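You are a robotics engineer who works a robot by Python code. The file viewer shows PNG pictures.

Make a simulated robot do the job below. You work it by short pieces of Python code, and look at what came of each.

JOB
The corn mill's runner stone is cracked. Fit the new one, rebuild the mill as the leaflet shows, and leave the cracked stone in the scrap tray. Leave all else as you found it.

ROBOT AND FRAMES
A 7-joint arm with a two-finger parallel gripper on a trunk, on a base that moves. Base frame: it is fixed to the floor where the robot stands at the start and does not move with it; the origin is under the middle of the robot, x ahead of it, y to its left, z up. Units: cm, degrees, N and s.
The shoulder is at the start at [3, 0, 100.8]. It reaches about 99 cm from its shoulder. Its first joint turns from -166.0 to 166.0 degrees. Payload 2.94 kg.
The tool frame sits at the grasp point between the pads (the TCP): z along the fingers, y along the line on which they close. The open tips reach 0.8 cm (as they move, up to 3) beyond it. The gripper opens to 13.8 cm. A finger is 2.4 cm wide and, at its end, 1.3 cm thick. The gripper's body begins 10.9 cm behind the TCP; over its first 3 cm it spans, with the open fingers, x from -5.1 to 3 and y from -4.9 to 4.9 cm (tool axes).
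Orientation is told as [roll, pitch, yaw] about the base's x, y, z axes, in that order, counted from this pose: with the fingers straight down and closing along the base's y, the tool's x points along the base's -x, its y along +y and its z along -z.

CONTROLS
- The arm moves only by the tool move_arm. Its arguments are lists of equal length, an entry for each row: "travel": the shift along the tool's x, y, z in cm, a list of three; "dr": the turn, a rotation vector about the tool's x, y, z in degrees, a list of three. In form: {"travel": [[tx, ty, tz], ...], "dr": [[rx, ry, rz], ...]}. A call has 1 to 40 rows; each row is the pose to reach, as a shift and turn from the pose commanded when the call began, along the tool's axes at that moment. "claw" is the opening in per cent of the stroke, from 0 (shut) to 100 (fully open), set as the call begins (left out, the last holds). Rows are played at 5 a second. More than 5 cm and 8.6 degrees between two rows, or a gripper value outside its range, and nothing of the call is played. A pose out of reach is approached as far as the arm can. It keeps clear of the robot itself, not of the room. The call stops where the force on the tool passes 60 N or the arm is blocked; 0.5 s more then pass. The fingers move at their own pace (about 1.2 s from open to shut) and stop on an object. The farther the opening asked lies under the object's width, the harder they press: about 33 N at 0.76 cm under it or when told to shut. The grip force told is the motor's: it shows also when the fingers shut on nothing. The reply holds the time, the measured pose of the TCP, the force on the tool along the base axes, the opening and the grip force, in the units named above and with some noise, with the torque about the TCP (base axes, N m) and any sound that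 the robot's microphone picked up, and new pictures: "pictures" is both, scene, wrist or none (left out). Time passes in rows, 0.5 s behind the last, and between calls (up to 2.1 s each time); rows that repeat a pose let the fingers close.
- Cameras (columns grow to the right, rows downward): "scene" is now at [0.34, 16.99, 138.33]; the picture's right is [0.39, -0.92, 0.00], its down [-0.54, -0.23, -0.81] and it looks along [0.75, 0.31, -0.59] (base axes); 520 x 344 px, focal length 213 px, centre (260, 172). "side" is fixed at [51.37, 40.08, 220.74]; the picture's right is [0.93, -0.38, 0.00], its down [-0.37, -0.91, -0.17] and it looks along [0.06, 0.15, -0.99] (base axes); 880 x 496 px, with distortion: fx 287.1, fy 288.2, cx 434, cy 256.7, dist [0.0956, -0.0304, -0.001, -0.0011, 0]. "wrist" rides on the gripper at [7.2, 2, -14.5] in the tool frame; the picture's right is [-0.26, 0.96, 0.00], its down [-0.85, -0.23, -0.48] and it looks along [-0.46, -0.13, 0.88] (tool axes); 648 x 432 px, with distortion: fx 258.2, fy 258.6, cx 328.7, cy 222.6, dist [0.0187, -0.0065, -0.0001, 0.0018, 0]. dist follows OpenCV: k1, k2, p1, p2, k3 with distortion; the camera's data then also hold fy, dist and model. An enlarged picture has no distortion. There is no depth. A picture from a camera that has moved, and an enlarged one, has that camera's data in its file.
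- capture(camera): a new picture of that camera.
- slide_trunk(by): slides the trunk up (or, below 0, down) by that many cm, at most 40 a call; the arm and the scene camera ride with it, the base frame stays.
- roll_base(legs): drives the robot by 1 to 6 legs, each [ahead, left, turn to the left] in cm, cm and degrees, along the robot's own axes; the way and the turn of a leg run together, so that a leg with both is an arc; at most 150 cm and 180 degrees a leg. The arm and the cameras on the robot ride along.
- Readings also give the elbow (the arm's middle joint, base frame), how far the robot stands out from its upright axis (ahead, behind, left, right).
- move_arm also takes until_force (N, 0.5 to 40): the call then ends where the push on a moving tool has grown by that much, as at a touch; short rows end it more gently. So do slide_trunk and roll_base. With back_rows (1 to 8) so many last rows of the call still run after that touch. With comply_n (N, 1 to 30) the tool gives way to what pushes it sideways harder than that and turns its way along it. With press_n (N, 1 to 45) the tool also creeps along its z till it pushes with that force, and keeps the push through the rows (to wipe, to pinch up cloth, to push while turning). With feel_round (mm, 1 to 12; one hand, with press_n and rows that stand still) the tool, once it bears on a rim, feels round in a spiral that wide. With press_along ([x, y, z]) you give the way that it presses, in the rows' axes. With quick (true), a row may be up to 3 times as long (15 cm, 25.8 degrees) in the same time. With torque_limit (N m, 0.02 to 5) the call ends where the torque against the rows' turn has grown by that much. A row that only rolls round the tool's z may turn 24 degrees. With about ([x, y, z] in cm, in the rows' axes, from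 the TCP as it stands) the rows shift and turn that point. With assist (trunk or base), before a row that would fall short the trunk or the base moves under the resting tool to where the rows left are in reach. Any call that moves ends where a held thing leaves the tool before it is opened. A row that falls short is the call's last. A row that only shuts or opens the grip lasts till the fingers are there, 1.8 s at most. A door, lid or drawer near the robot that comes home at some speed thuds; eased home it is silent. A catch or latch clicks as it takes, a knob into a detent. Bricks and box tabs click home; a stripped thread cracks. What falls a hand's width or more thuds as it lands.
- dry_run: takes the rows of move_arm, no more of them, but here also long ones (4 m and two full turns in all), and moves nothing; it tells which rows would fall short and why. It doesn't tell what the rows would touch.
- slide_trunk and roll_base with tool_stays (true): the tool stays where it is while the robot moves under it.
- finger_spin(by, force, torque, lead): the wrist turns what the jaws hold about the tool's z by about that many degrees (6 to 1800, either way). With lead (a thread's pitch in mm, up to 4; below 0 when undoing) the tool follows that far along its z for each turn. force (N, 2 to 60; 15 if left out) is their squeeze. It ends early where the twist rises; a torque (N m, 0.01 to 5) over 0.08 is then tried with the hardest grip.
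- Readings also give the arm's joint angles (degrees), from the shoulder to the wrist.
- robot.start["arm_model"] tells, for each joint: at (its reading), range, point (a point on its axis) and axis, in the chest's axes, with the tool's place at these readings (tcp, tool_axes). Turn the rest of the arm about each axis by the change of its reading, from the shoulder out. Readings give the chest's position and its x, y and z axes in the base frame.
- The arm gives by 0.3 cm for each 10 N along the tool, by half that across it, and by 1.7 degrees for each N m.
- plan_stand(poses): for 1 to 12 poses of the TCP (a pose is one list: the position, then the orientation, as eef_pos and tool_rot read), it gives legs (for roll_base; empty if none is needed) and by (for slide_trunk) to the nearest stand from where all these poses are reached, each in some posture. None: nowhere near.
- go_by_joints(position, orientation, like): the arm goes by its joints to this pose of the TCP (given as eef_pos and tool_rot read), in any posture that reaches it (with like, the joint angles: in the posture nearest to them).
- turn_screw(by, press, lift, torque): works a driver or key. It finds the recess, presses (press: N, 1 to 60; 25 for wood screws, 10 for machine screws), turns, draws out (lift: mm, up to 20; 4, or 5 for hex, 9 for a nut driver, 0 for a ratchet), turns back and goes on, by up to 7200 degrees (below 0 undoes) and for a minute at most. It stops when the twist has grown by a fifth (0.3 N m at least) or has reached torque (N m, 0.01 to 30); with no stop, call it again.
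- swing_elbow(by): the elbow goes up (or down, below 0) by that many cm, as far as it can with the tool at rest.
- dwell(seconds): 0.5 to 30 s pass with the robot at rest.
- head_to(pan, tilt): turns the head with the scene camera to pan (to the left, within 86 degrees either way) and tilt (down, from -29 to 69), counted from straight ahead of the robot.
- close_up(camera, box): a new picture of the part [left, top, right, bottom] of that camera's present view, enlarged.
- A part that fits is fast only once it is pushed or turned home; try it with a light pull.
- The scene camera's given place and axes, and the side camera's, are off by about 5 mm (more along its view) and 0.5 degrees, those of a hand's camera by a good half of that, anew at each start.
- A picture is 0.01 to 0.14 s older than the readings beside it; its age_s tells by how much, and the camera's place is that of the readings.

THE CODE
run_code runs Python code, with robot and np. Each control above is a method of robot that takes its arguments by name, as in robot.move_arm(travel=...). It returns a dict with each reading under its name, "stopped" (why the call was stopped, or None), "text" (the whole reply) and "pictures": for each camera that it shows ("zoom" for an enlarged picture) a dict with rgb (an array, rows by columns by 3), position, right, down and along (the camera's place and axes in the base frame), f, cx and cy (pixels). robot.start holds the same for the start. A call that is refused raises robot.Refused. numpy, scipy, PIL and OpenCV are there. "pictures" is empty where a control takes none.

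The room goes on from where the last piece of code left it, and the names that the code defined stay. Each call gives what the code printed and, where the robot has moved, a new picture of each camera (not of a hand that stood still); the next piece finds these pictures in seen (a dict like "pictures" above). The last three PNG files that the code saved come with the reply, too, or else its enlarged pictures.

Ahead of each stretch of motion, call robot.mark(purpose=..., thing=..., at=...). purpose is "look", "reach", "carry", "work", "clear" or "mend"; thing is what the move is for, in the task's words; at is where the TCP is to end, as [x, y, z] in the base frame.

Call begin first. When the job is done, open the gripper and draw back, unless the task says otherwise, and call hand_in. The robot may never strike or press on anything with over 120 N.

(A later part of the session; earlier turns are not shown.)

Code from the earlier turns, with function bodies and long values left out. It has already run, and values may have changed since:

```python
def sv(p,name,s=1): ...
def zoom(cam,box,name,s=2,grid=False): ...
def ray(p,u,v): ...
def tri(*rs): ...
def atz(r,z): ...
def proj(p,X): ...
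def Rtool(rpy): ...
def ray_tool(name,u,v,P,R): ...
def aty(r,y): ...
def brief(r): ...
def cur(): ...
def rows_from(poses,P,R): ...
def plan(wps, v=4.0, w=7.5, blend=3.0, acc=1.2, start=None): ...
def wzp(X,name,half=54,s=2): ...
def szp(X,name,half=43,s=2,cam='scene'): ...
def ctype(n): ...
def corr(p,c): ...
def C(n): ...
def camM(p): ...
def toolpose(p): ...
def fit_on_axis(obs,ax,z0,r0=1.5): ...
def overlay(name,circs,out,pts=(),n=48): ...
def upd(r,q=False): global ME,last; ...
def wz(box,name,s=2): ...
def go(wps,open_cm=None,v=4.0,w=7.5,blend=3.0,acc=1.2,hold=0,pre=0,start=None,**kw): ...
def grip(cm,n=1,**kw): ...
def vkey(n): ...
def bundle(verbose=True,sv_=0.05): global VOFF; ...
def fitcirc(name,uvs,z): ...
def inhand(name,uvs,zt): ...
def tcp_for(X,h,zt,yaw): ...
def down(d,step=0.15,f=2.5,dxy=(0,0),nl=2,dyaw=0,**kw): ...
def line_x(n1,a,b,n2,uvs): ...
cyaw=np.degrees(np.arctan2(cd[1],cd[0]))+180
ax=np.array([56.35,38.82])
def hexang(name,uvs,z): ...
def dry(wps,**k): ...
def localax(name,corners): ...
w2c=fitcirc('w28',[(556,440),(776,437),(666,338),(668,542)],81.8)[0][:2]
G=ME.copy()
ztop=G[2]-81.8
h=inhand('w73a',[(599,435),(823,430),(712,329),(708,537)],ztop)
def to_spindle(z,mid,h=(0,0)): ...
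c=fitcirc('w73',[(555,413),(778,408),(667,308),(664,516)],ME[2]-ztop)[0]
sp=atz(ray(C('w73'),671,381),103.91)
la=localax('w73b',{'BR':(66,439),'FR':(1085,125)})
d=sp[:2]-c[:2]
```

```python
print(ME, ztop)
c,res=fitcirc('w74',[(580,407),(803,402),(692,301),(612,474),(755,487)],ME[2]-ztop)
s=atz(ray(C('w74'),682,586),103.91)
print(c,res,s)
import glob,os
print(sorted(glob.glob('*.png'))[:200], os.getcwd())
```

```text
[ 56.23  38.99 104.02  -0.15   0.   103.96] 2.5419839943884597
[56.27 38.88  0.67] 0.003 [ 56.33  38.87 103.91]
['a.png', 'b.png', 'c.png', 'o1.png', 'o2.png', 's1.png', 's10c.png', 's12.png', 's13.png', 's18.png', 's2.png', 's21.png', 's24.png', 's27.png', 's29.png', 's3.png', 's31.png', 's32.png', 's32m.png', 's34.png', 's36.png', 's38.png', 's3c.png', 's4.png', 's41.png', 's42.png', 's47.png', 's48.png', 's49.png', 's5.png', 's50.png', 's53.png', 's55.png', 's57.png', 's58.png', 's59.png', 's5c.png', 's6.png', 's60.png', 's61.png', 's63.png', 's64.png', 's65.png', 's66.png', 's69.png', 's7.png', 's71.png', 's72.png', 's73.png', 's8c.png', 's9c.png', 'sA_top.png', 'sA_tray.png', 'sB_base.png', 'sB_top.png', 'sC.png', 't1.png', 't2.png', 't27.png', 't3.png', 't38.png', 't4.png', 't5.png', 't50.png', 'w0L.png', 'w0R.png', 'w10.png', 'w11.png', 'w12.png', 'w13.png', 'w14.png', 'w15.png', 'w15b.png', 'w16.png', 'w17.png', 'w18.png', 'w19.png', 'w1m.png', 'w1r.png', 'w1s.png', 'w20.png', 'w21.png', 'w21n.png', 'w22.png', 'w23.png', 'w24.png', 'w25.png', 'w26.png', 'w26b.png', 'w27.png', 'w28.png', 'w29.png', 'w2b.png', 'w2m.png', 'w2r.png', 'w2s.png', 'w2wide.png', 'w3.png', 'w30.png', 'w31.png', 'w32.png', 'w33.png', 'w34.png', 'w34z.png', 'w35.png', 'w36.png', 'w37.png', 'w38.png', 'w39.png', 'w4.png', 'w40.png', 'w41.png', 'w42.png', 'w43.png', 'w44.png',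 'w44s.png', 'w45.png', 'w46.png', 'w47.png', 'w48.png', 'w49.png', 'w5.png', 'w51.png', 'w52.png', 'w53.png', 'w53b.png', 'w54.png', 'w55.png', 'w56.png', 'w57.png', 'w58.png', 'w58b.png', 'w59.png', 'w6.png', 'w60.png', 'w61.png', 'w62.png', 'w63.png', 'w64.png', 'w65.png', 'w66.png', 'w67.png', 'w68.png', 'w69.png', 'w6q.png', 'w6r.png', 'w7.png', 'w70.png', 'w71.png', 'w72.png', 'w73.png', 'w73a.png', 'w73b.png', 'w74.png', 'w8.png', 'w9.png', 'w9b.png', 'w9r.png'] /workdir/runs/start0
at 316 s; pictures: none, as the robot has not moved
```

View /workdir/runs/start0/w74.png

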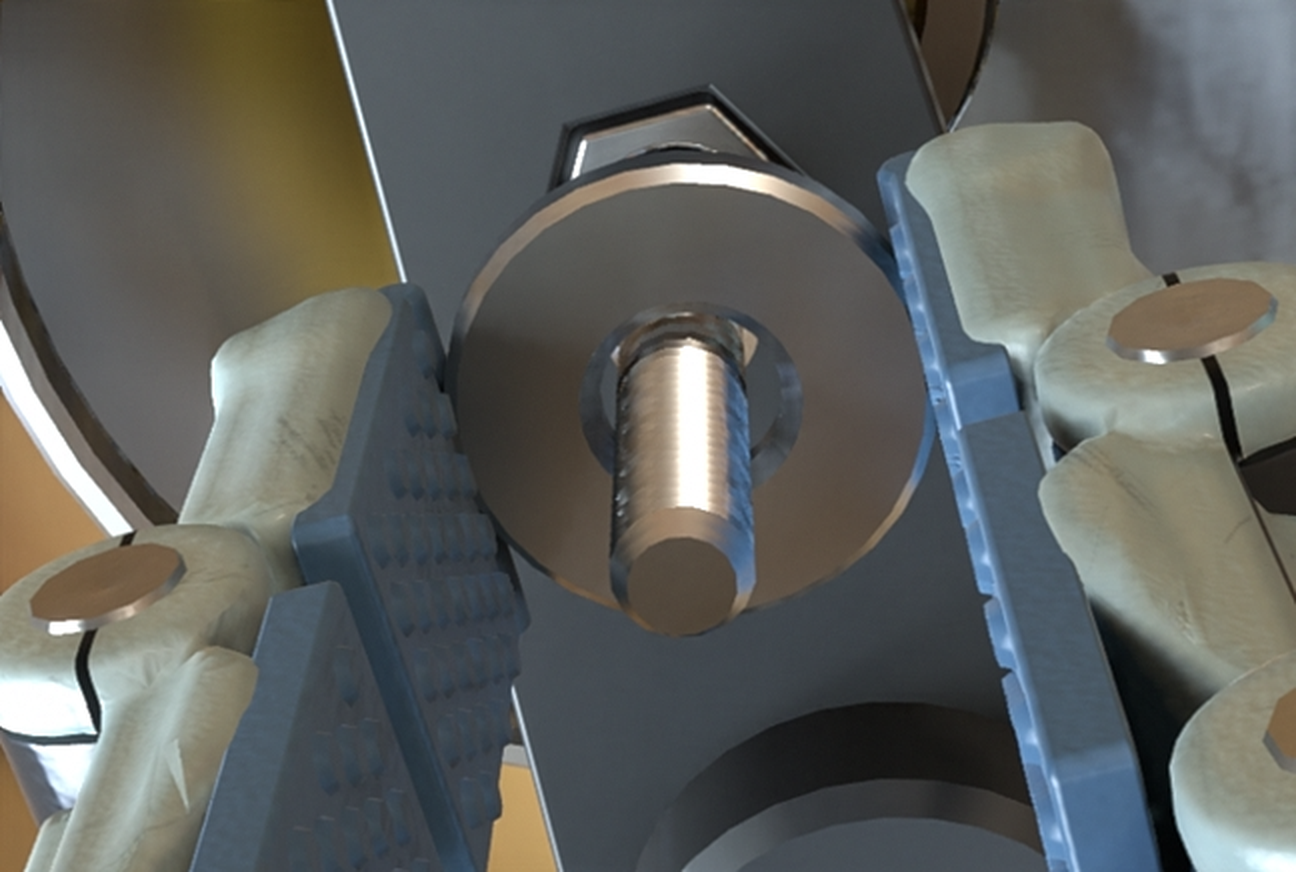

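View /workdir/runs/start0/s8c.png

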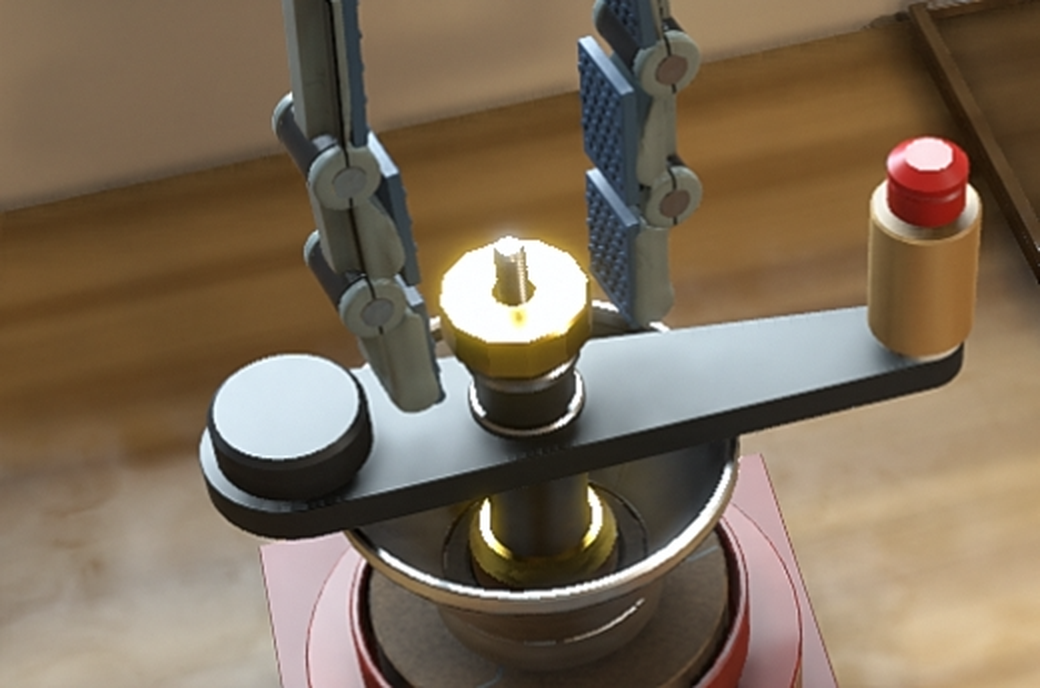

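View /workdir/runs/start0/s12.png

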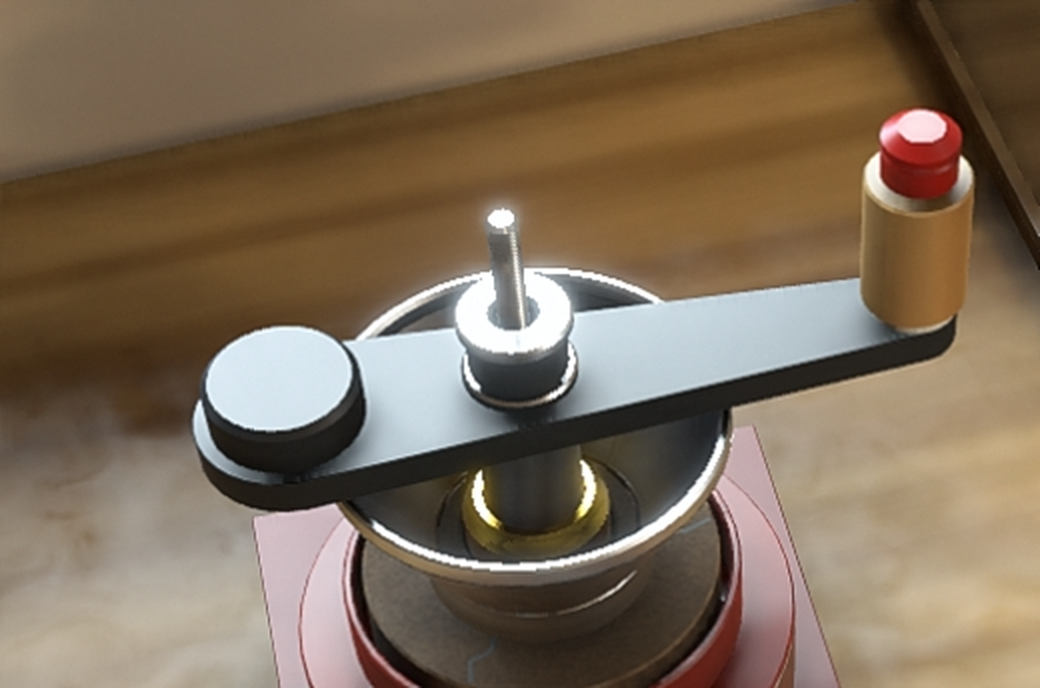

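```python
d=s[:2]-c[:2]
robot.mark(purpose='carry',thing='lower washer',at=[float(ME[0]+d[0]),float(ME[1]+d[1]),101.5])
r=down(2.75,step=0.25,f=3,dxy=d)
p=wzp([*ax,99.5],'w75'); p=szp([*ax,100],'s75')
```

```text
t 318.1 pos [56.37, 38.93, 102.88] rot [-0.1, -0.1, 103.9] F [-0.8, 0.8, 0.1] T [0.01, -0.04, -0.05] w 2.83 gf 19.3 stop stopped in row 7: the force on the tool changed by as much as was asked; the commanded pose now lies on the row's line, as far along as the tool got
   > joints allow a turn about the tool's z of: [260.0, -100.0]
   > stopped in row 7: the force on the tool changed by as much as was asked; the commanded pose now lies on the row's line, as far along as the tool got
   me [ 56.2   38.91 102.88  -0.07  -0.03 103.99]
at 318 s; pictures: scene, wrist, side, w75.png, s75.png
```

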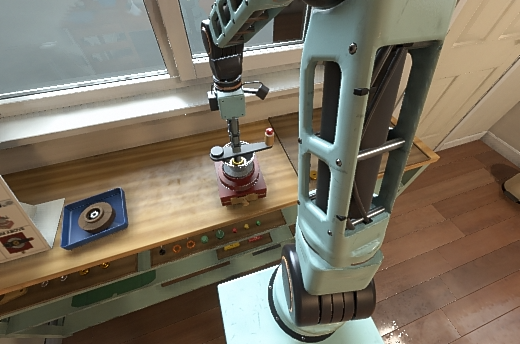

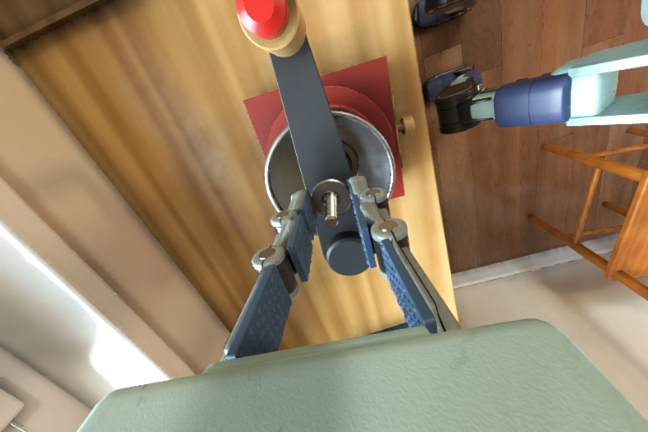

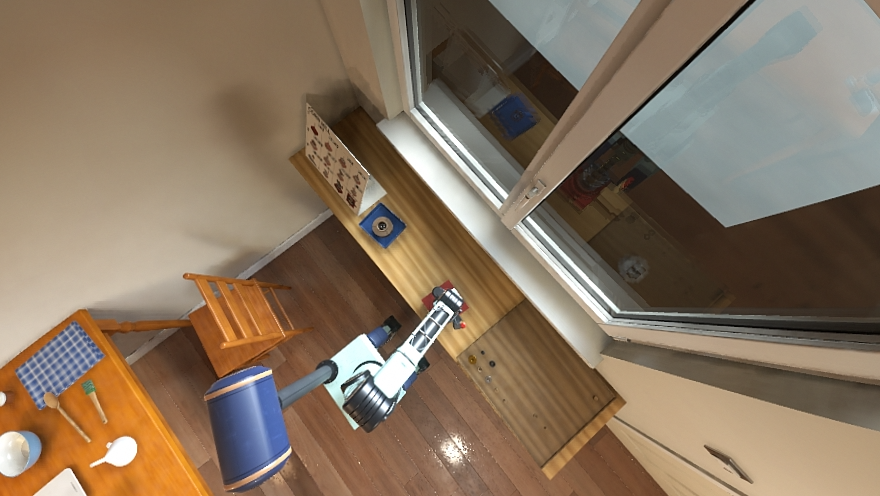

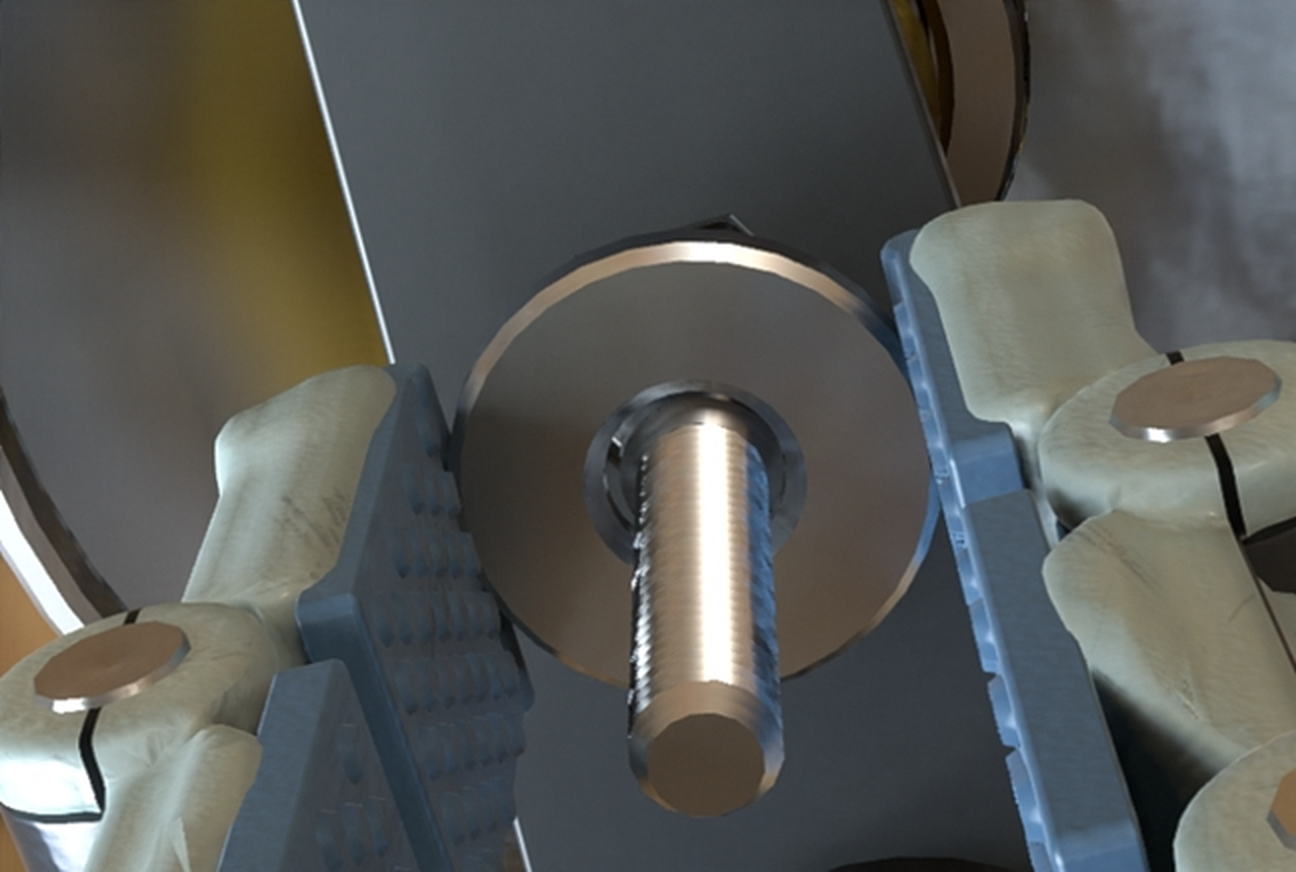

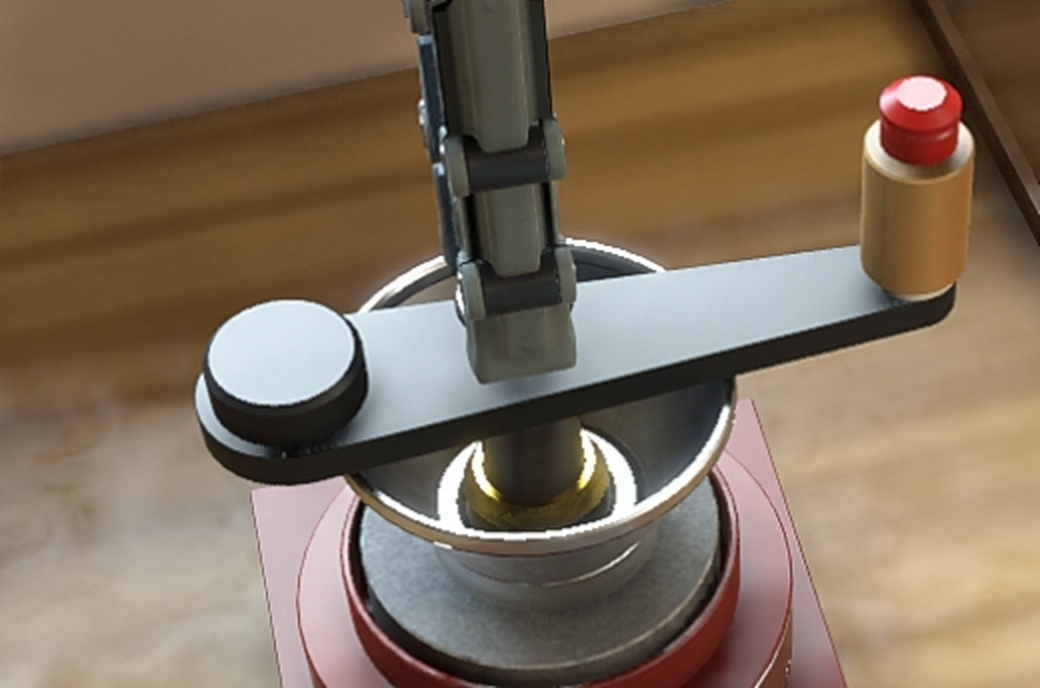

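```python
c,res=fitcirc('w75',[(584,485),(807,480),(696,379),(612,549),(780,545)],ME[2]-ztop)
s=atz(ray(C('w75'),705,764),103.91); d=s[:2]-c[:2]; print(c,res,s,d)
d=np.clip(d,-0.08,0.08)
r=down(1.6,step=0.15,f=4,dxy=d,nl=1)
p=wzp([*ax,99.5],'w76'); p=szp([*ax,100],'s76')
```

```text
[56.24 38.8   0.67] 0.006 [ 56.21  38.78 103.91] [-0.03 -0.02]
t 321.0 pos [56.25, 39.03, 101.5] rot [-0.2, -0.1, 103.9] F [-0.4, 0.2, -0.2] T [0.06, -0.01, -0.02] w 2.83 gf 18.9 stop stopped in row 11: the force on the tool changed by as much as was asked; the commanded pose now lies on the row's line, as far along as the tool got
   > joints allow a turn about the tool's z of: [260.0, -140.0]
   > stopped in row 11: the force on the tool changed by as much as was asked; the commanded pose now lies on the row's line, as far along as the tool got
   me [ 56.3   38.9  101.62  -0.08  -0.04 103.94]
at 321 s; pictures: scene, wrist, side, w76.png, s76.png
```

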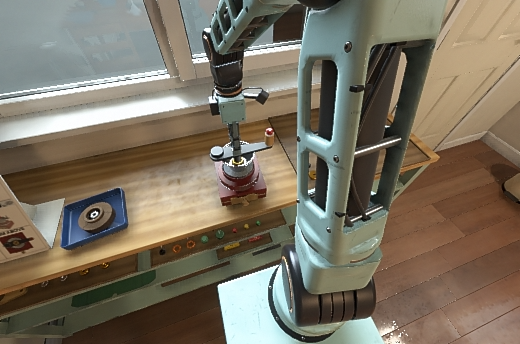

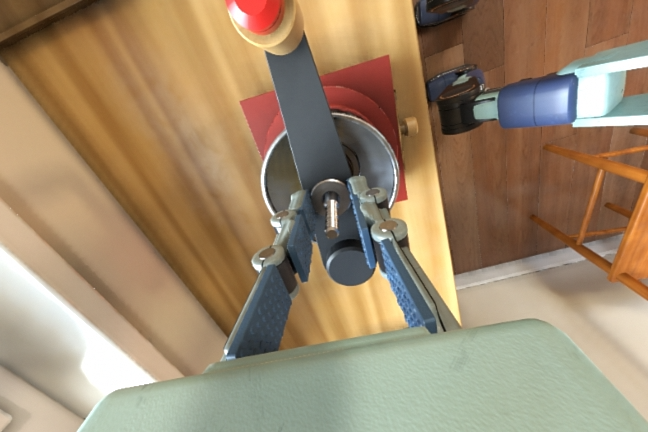

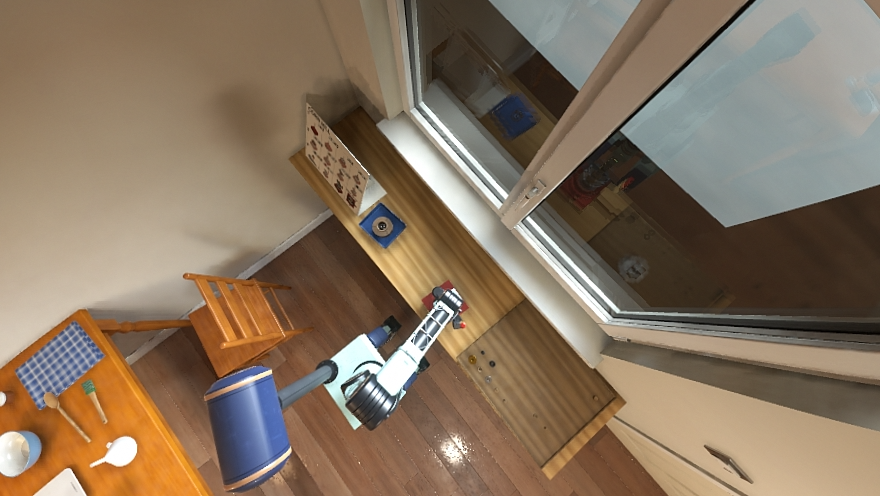

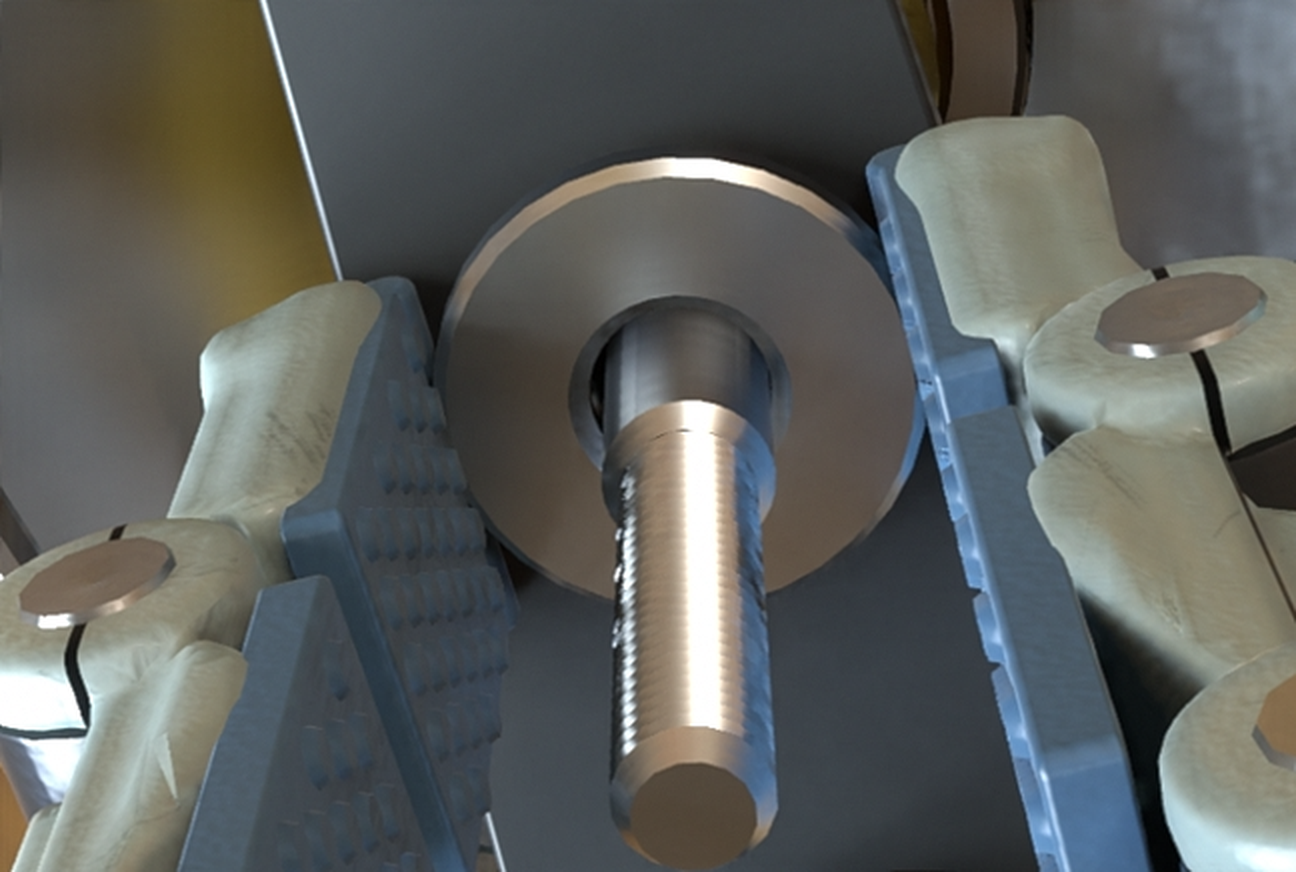

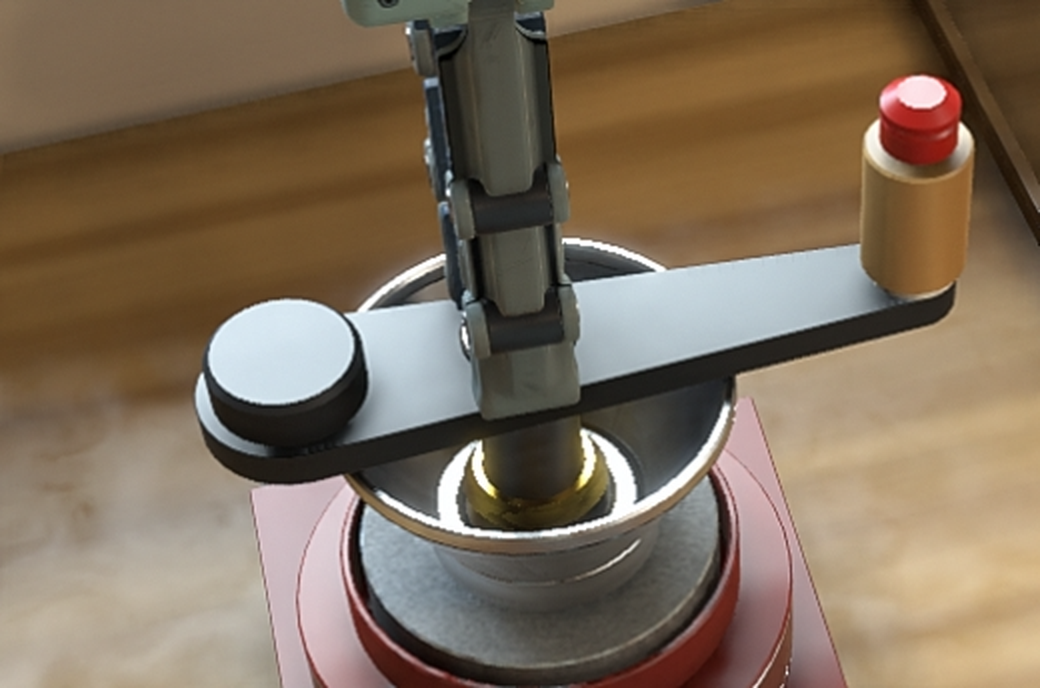

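```python
robot.mark(purpose='clear',thing='lower washer',at=[float(ME[0]),float(ME[1]),111])
r=grip(4.4)
SPXY=np.array([66.05,5.7])
robot.mark(purpose='reach',thing='spacer',at=[*SPXY.tolist(),84.25])
r=go([[*ME[:2],111,cyaw],[63,12,110.5,cyaw],[*SPXY,97,cyaw],[*SPXY,85.8,cyaw]],blend=[2.2,6,5],hold=1)
p=wzp([*SPXY,82],'w77'); p=szp([*ax,100],'s77')
```

```text
t 321.5 pos [56.41, 38.85, 101.66] rot [-0.2, -0.1, 103.9] F [0.0, 0.0, -0.8] T [0.0, 0.01, 0.02] w 4.42 gf 0.1 stop None
   > mean force: [-0.23, -0.25, 0.28]
   > joints allow a turn about the tool's z of: [260.0, -140.0]
   me [ 56.4   38.81 101.53  -0.14  -0.01 103.92]
t 325.6 pos [66.31, 6.08, 86.05] rot [-0.1, 0.1, 104.4] F [0.0, -0.9, 0.1] T [0.02, 0.02, 0.0] w 4.42 gf 0.0 stop None
   > joints allow a turn about the tool's z of: [340.0, -90.0]
   me [ 66.38   5.89  86.07  -0.03   0.17 104.52]
at 326 s; pictures: scene, wrist, side, w77.png, s77.png
```

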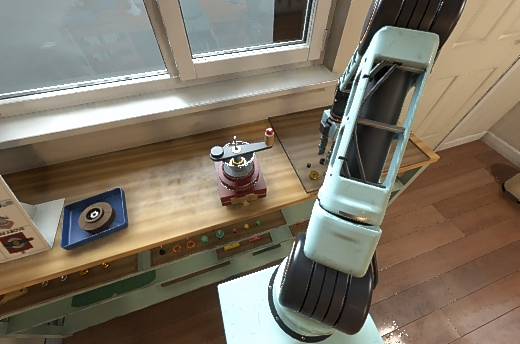

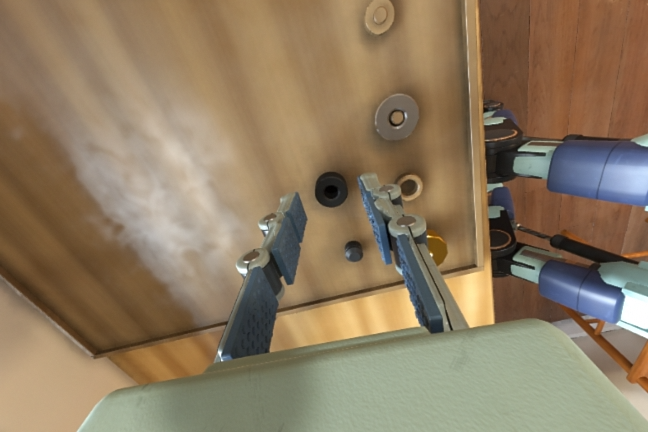

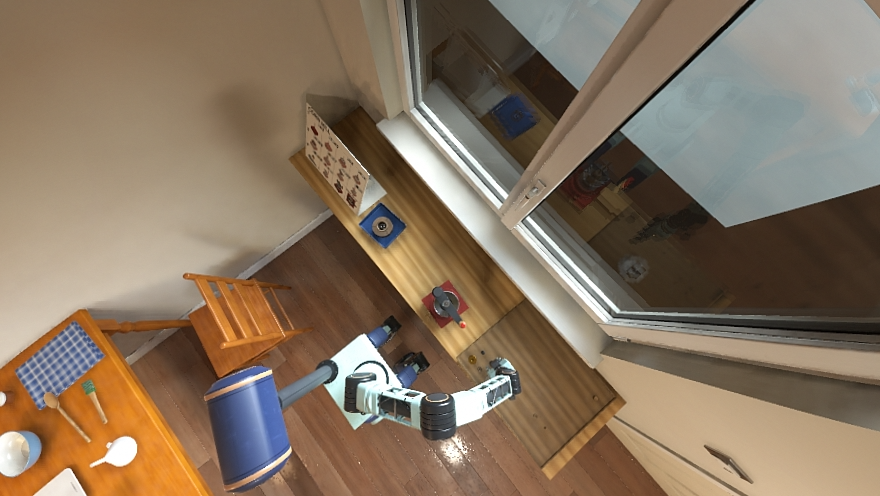

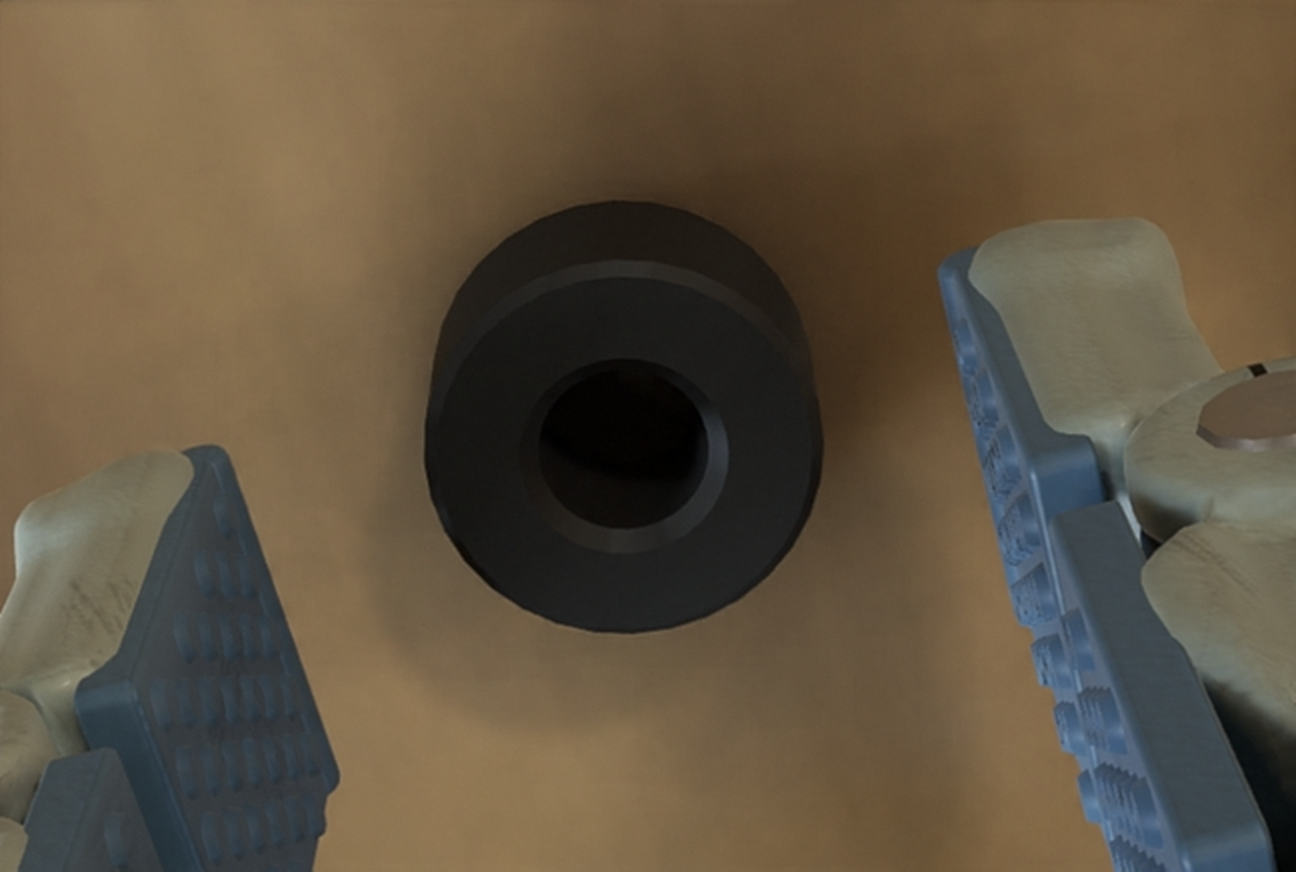

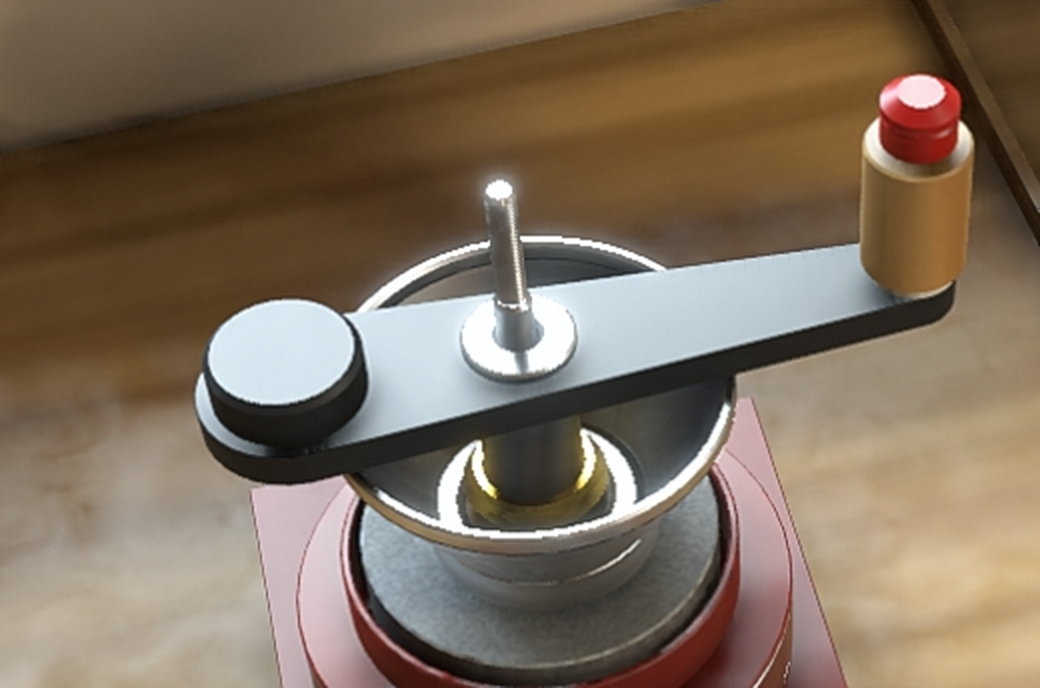

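```python
c,res=fitcirc('w77',[(520,455),(729,452),(624,358),(624,553),(698,522),(550,524)],82.2); print(c,res)
r=go([[c[0],c[1],84.2,cyaw]],hold=1)
p=wzp([*c[:2],82],'w78a')
r=grip(2.0)
p=wzp([*c[:2],82],'w78')
```

```text
[66.39  5.79  0.67] 0.007
t 326.6 pos [66.21, 5.7, 84.04] rot [-0.1, 0.1, 103.8] F [-0.3, 0.7, 0.1] T [-0.04, -0.02, -0.01] w 4.42 gf 0.0 stop None
   > joints allow a turn about the tool's z of: [340.0, -90.0]
   me [ 66.25   5.65  83.95  -0.04   0.1  104.01]
t 327.6 pos [66.2, 5.75, 84.08] rot [-0.1, 0.1, 103.8] F [0.7, -0.2, 0.1] T [-0.03, 0.02, 0.02] w 2.48 gf 19.4 stop None
   > mean force: [0.08, 0.19, 0.16]
   > joints allow a turn about the tool's z of: [340.0, -90.0]
   me [ 66.24   5.69  83.98  -0.09   0.11 104.01]
at 328 s; pictures: scene, wrist, side, w78a.png, w78.png
```

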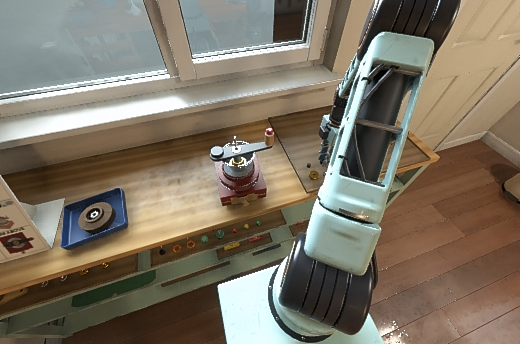

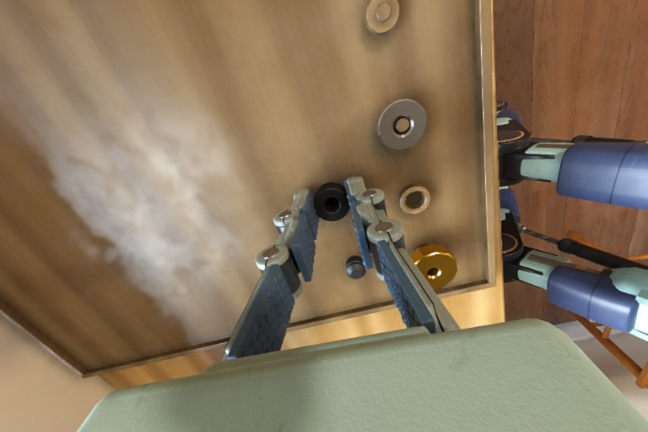

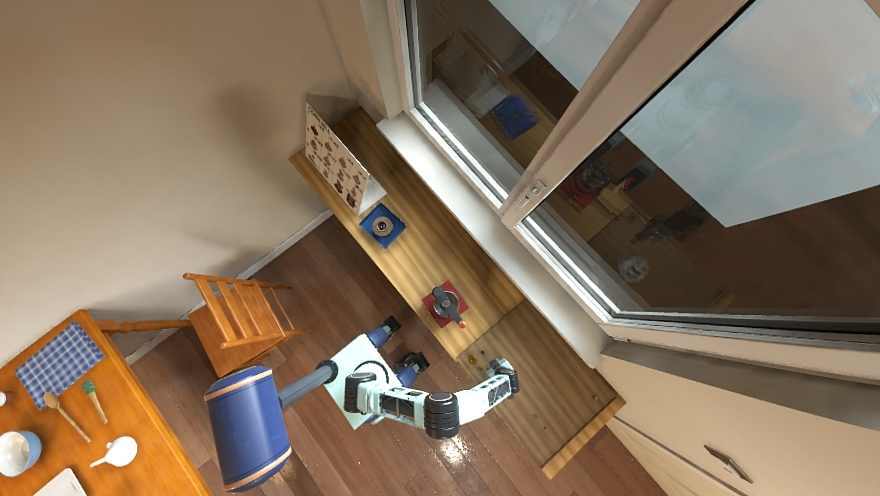

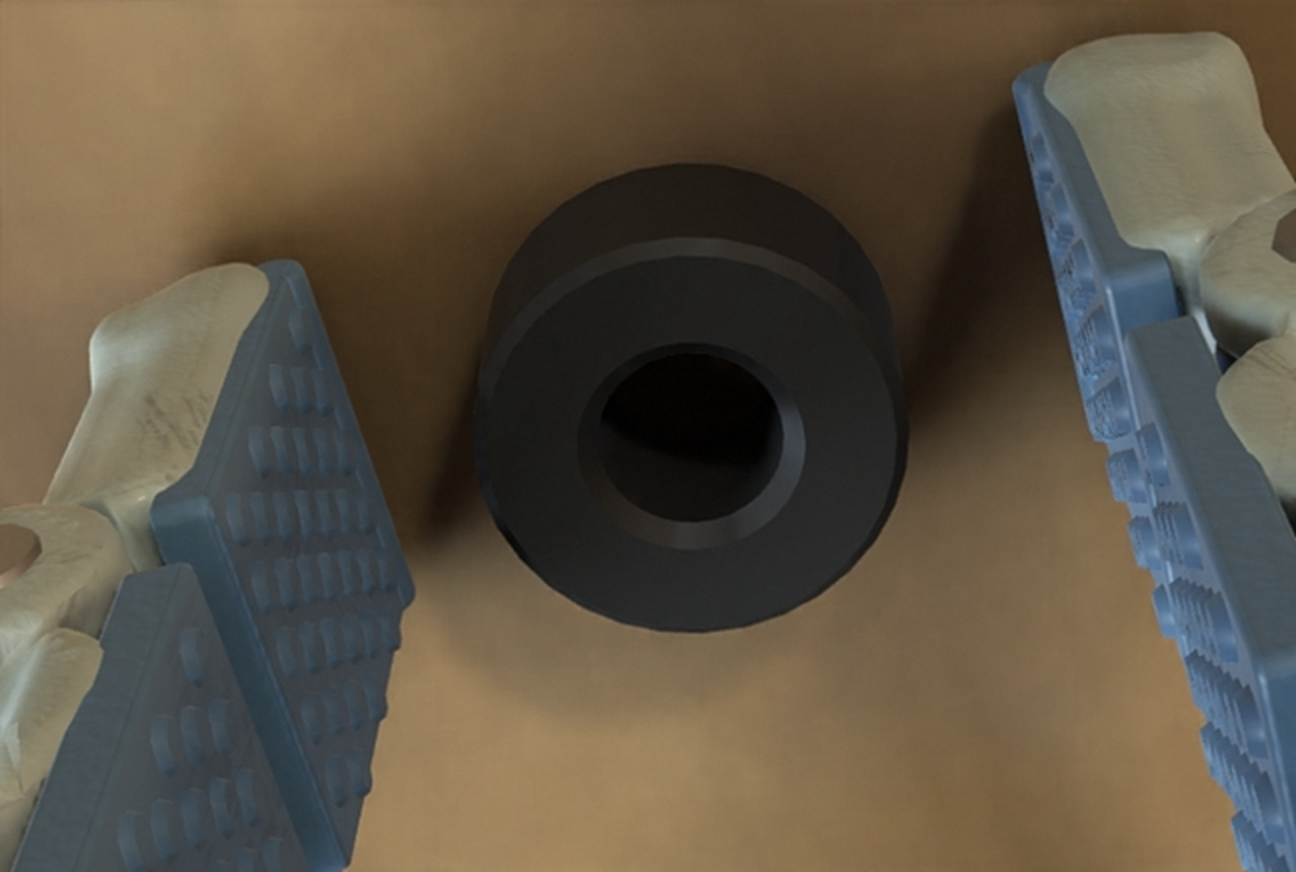

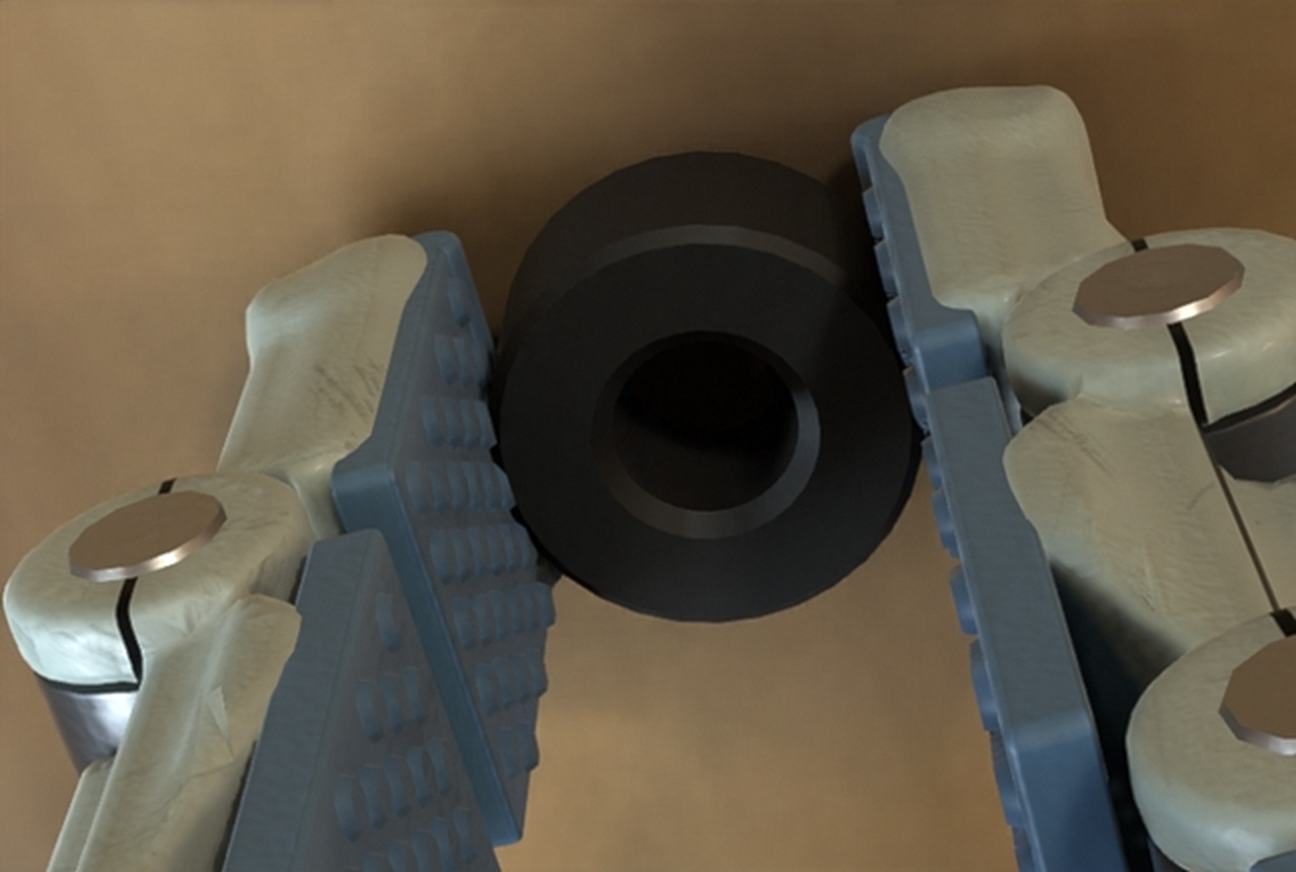

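```python
ztop=ME[2]-82.2; zbot=ME[2]-80.72
h=inhand('w78',[(593,430),(820,432),(706,331),(706,538),(787,505),(625,505)],ztop); print(h,ztop,zbot)
robot.mark(purpose='carry',thing='spacer',at=[*map(float,ax),102.2])
r=to_spindle(103.91+zbot+0.7,[63,12],h[:2])
p=wzp([*ax,105.3],'w79'); p=szp([*ax,103],'s79')
```

```text
[-0.04  0.    0.66] 1.7795693549948624 3.2595693549948663
t 332.1 pos [56.34, 38.77, 108.23] rot [0.1, -0.2, 104.1] F [0.2, -0.1, 0.2] T [0.0, -0.01, 0.02] w 2.48 gf 19.2 stop None
   > mean force: [0.22, -0.15, 0.1]
   > joints allow a turn about the tool's z of: [250.0, -100.0]
   me [ 56.06  38.83 108.05   0.22  -0.22 104.1 ]
at 332 s; pictures: scene, wrist, side, w79.png, s79.png
```

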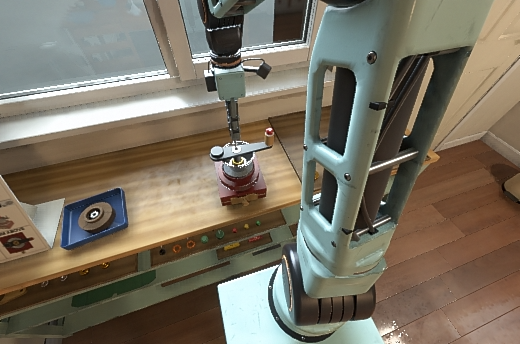

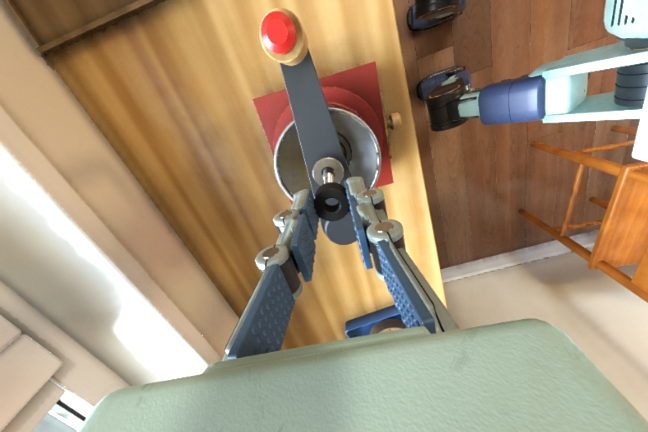

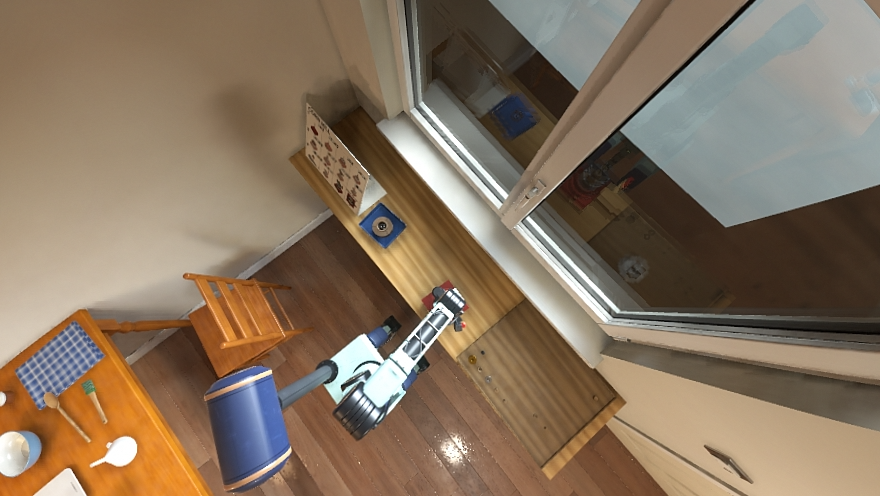

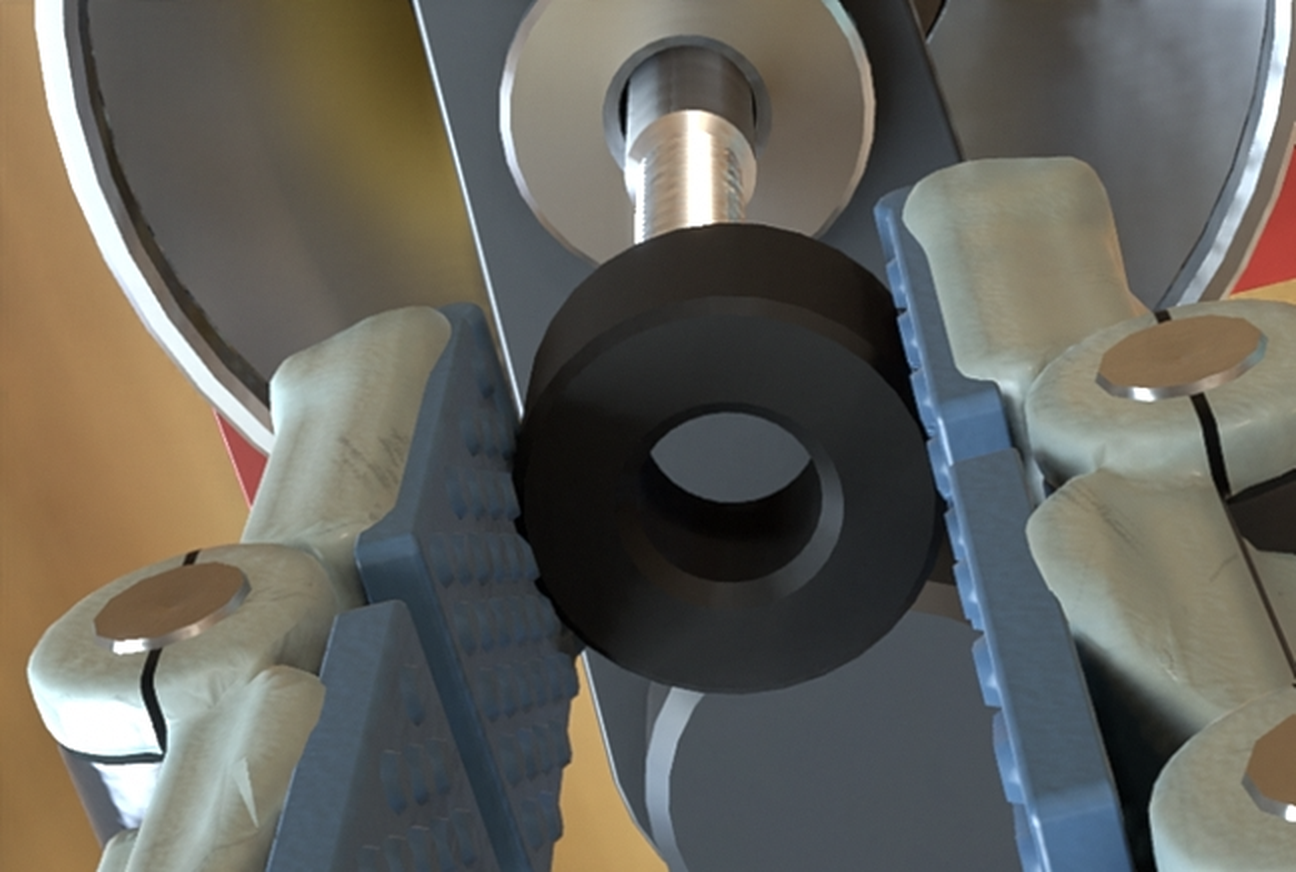

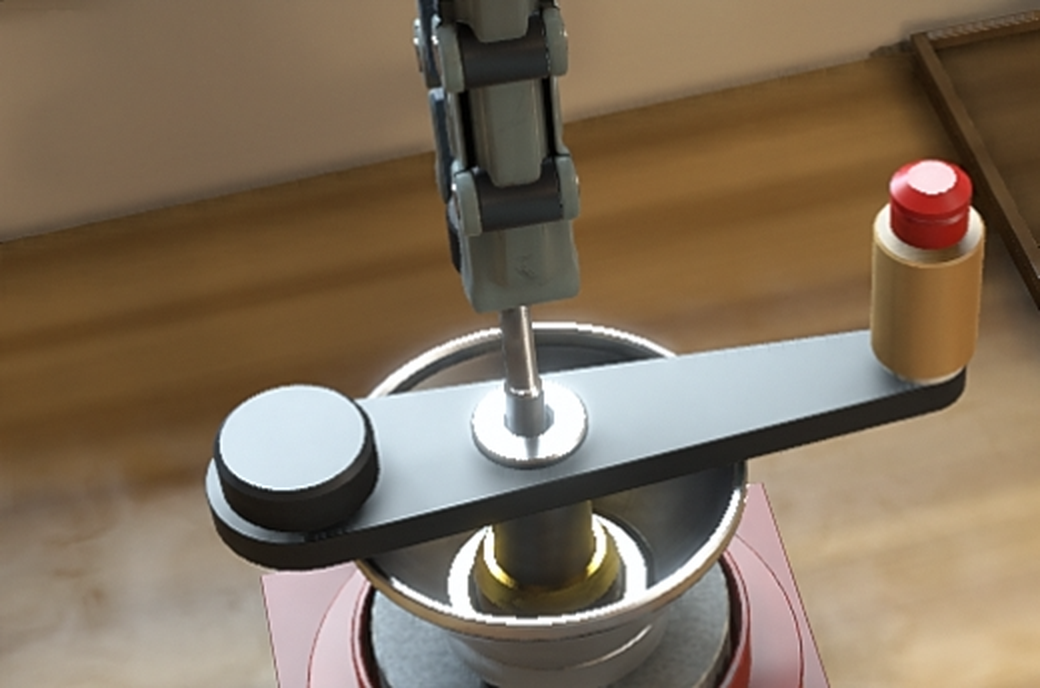

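```python
a,res=fitcirc('w79',[(603,115),(772,112),(687,35),(628,58),(746,57)],98.93); print(a,res)
a2,res=fitcirc('w79',[(499,112),(876,105),(560,240),(820,232),(540,0),(838,0)],98.85); print(a2,res)
c,res=fitcirc('w79',[(617,502),(844,503),(730,402),(730,609),(810,577)],ME[2]-ztop); print(c,res)
print(a[:2]-c[:2], ax-c[:2])
```

```text
[56.28 38.91  0.67] 0.003
[56.28 38.89  1.49] 0.017
[56.05 38.88  0.67] 0.005
[0.24 0.02] [ 0.3  -0.06]
at 332 s; pictures: none, as the robot has not moved
```

```python
r=down(ME[2]-102.05,step=0.25,f=3.5,dxy=(0.25,0.0),nl=2)
p=wzp([*ax,ME[2]-ztop+0.5],'w80'); p=szp([*ax,101],'s80')
```

```text
t 336.8 pos [56.56, 38.68, 103.47] rot [0.1, -0.2, 104.1] F [0.0, 0.0, 0.4] T [0.02, 0.01, 0.0] w 2.48 gf 19.1 stop stopped in row 21: the force on the tool changed by as much as was asked; the commanded pose now lies on the row's line, as far along as the tool got
   > joints allow a turn about the tool's z of: [260.0, -100.0]
   > stopped in row 21: the force on the tool changed by as much as was asked; the commanded pose now lies on the row's line, as far along as the tool got
   me [ 56.63  38.57 103.46   0.12  -0.23 104.03]
at 337 s; pictures: scene, wrist, side, w80.png, s80.png
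```

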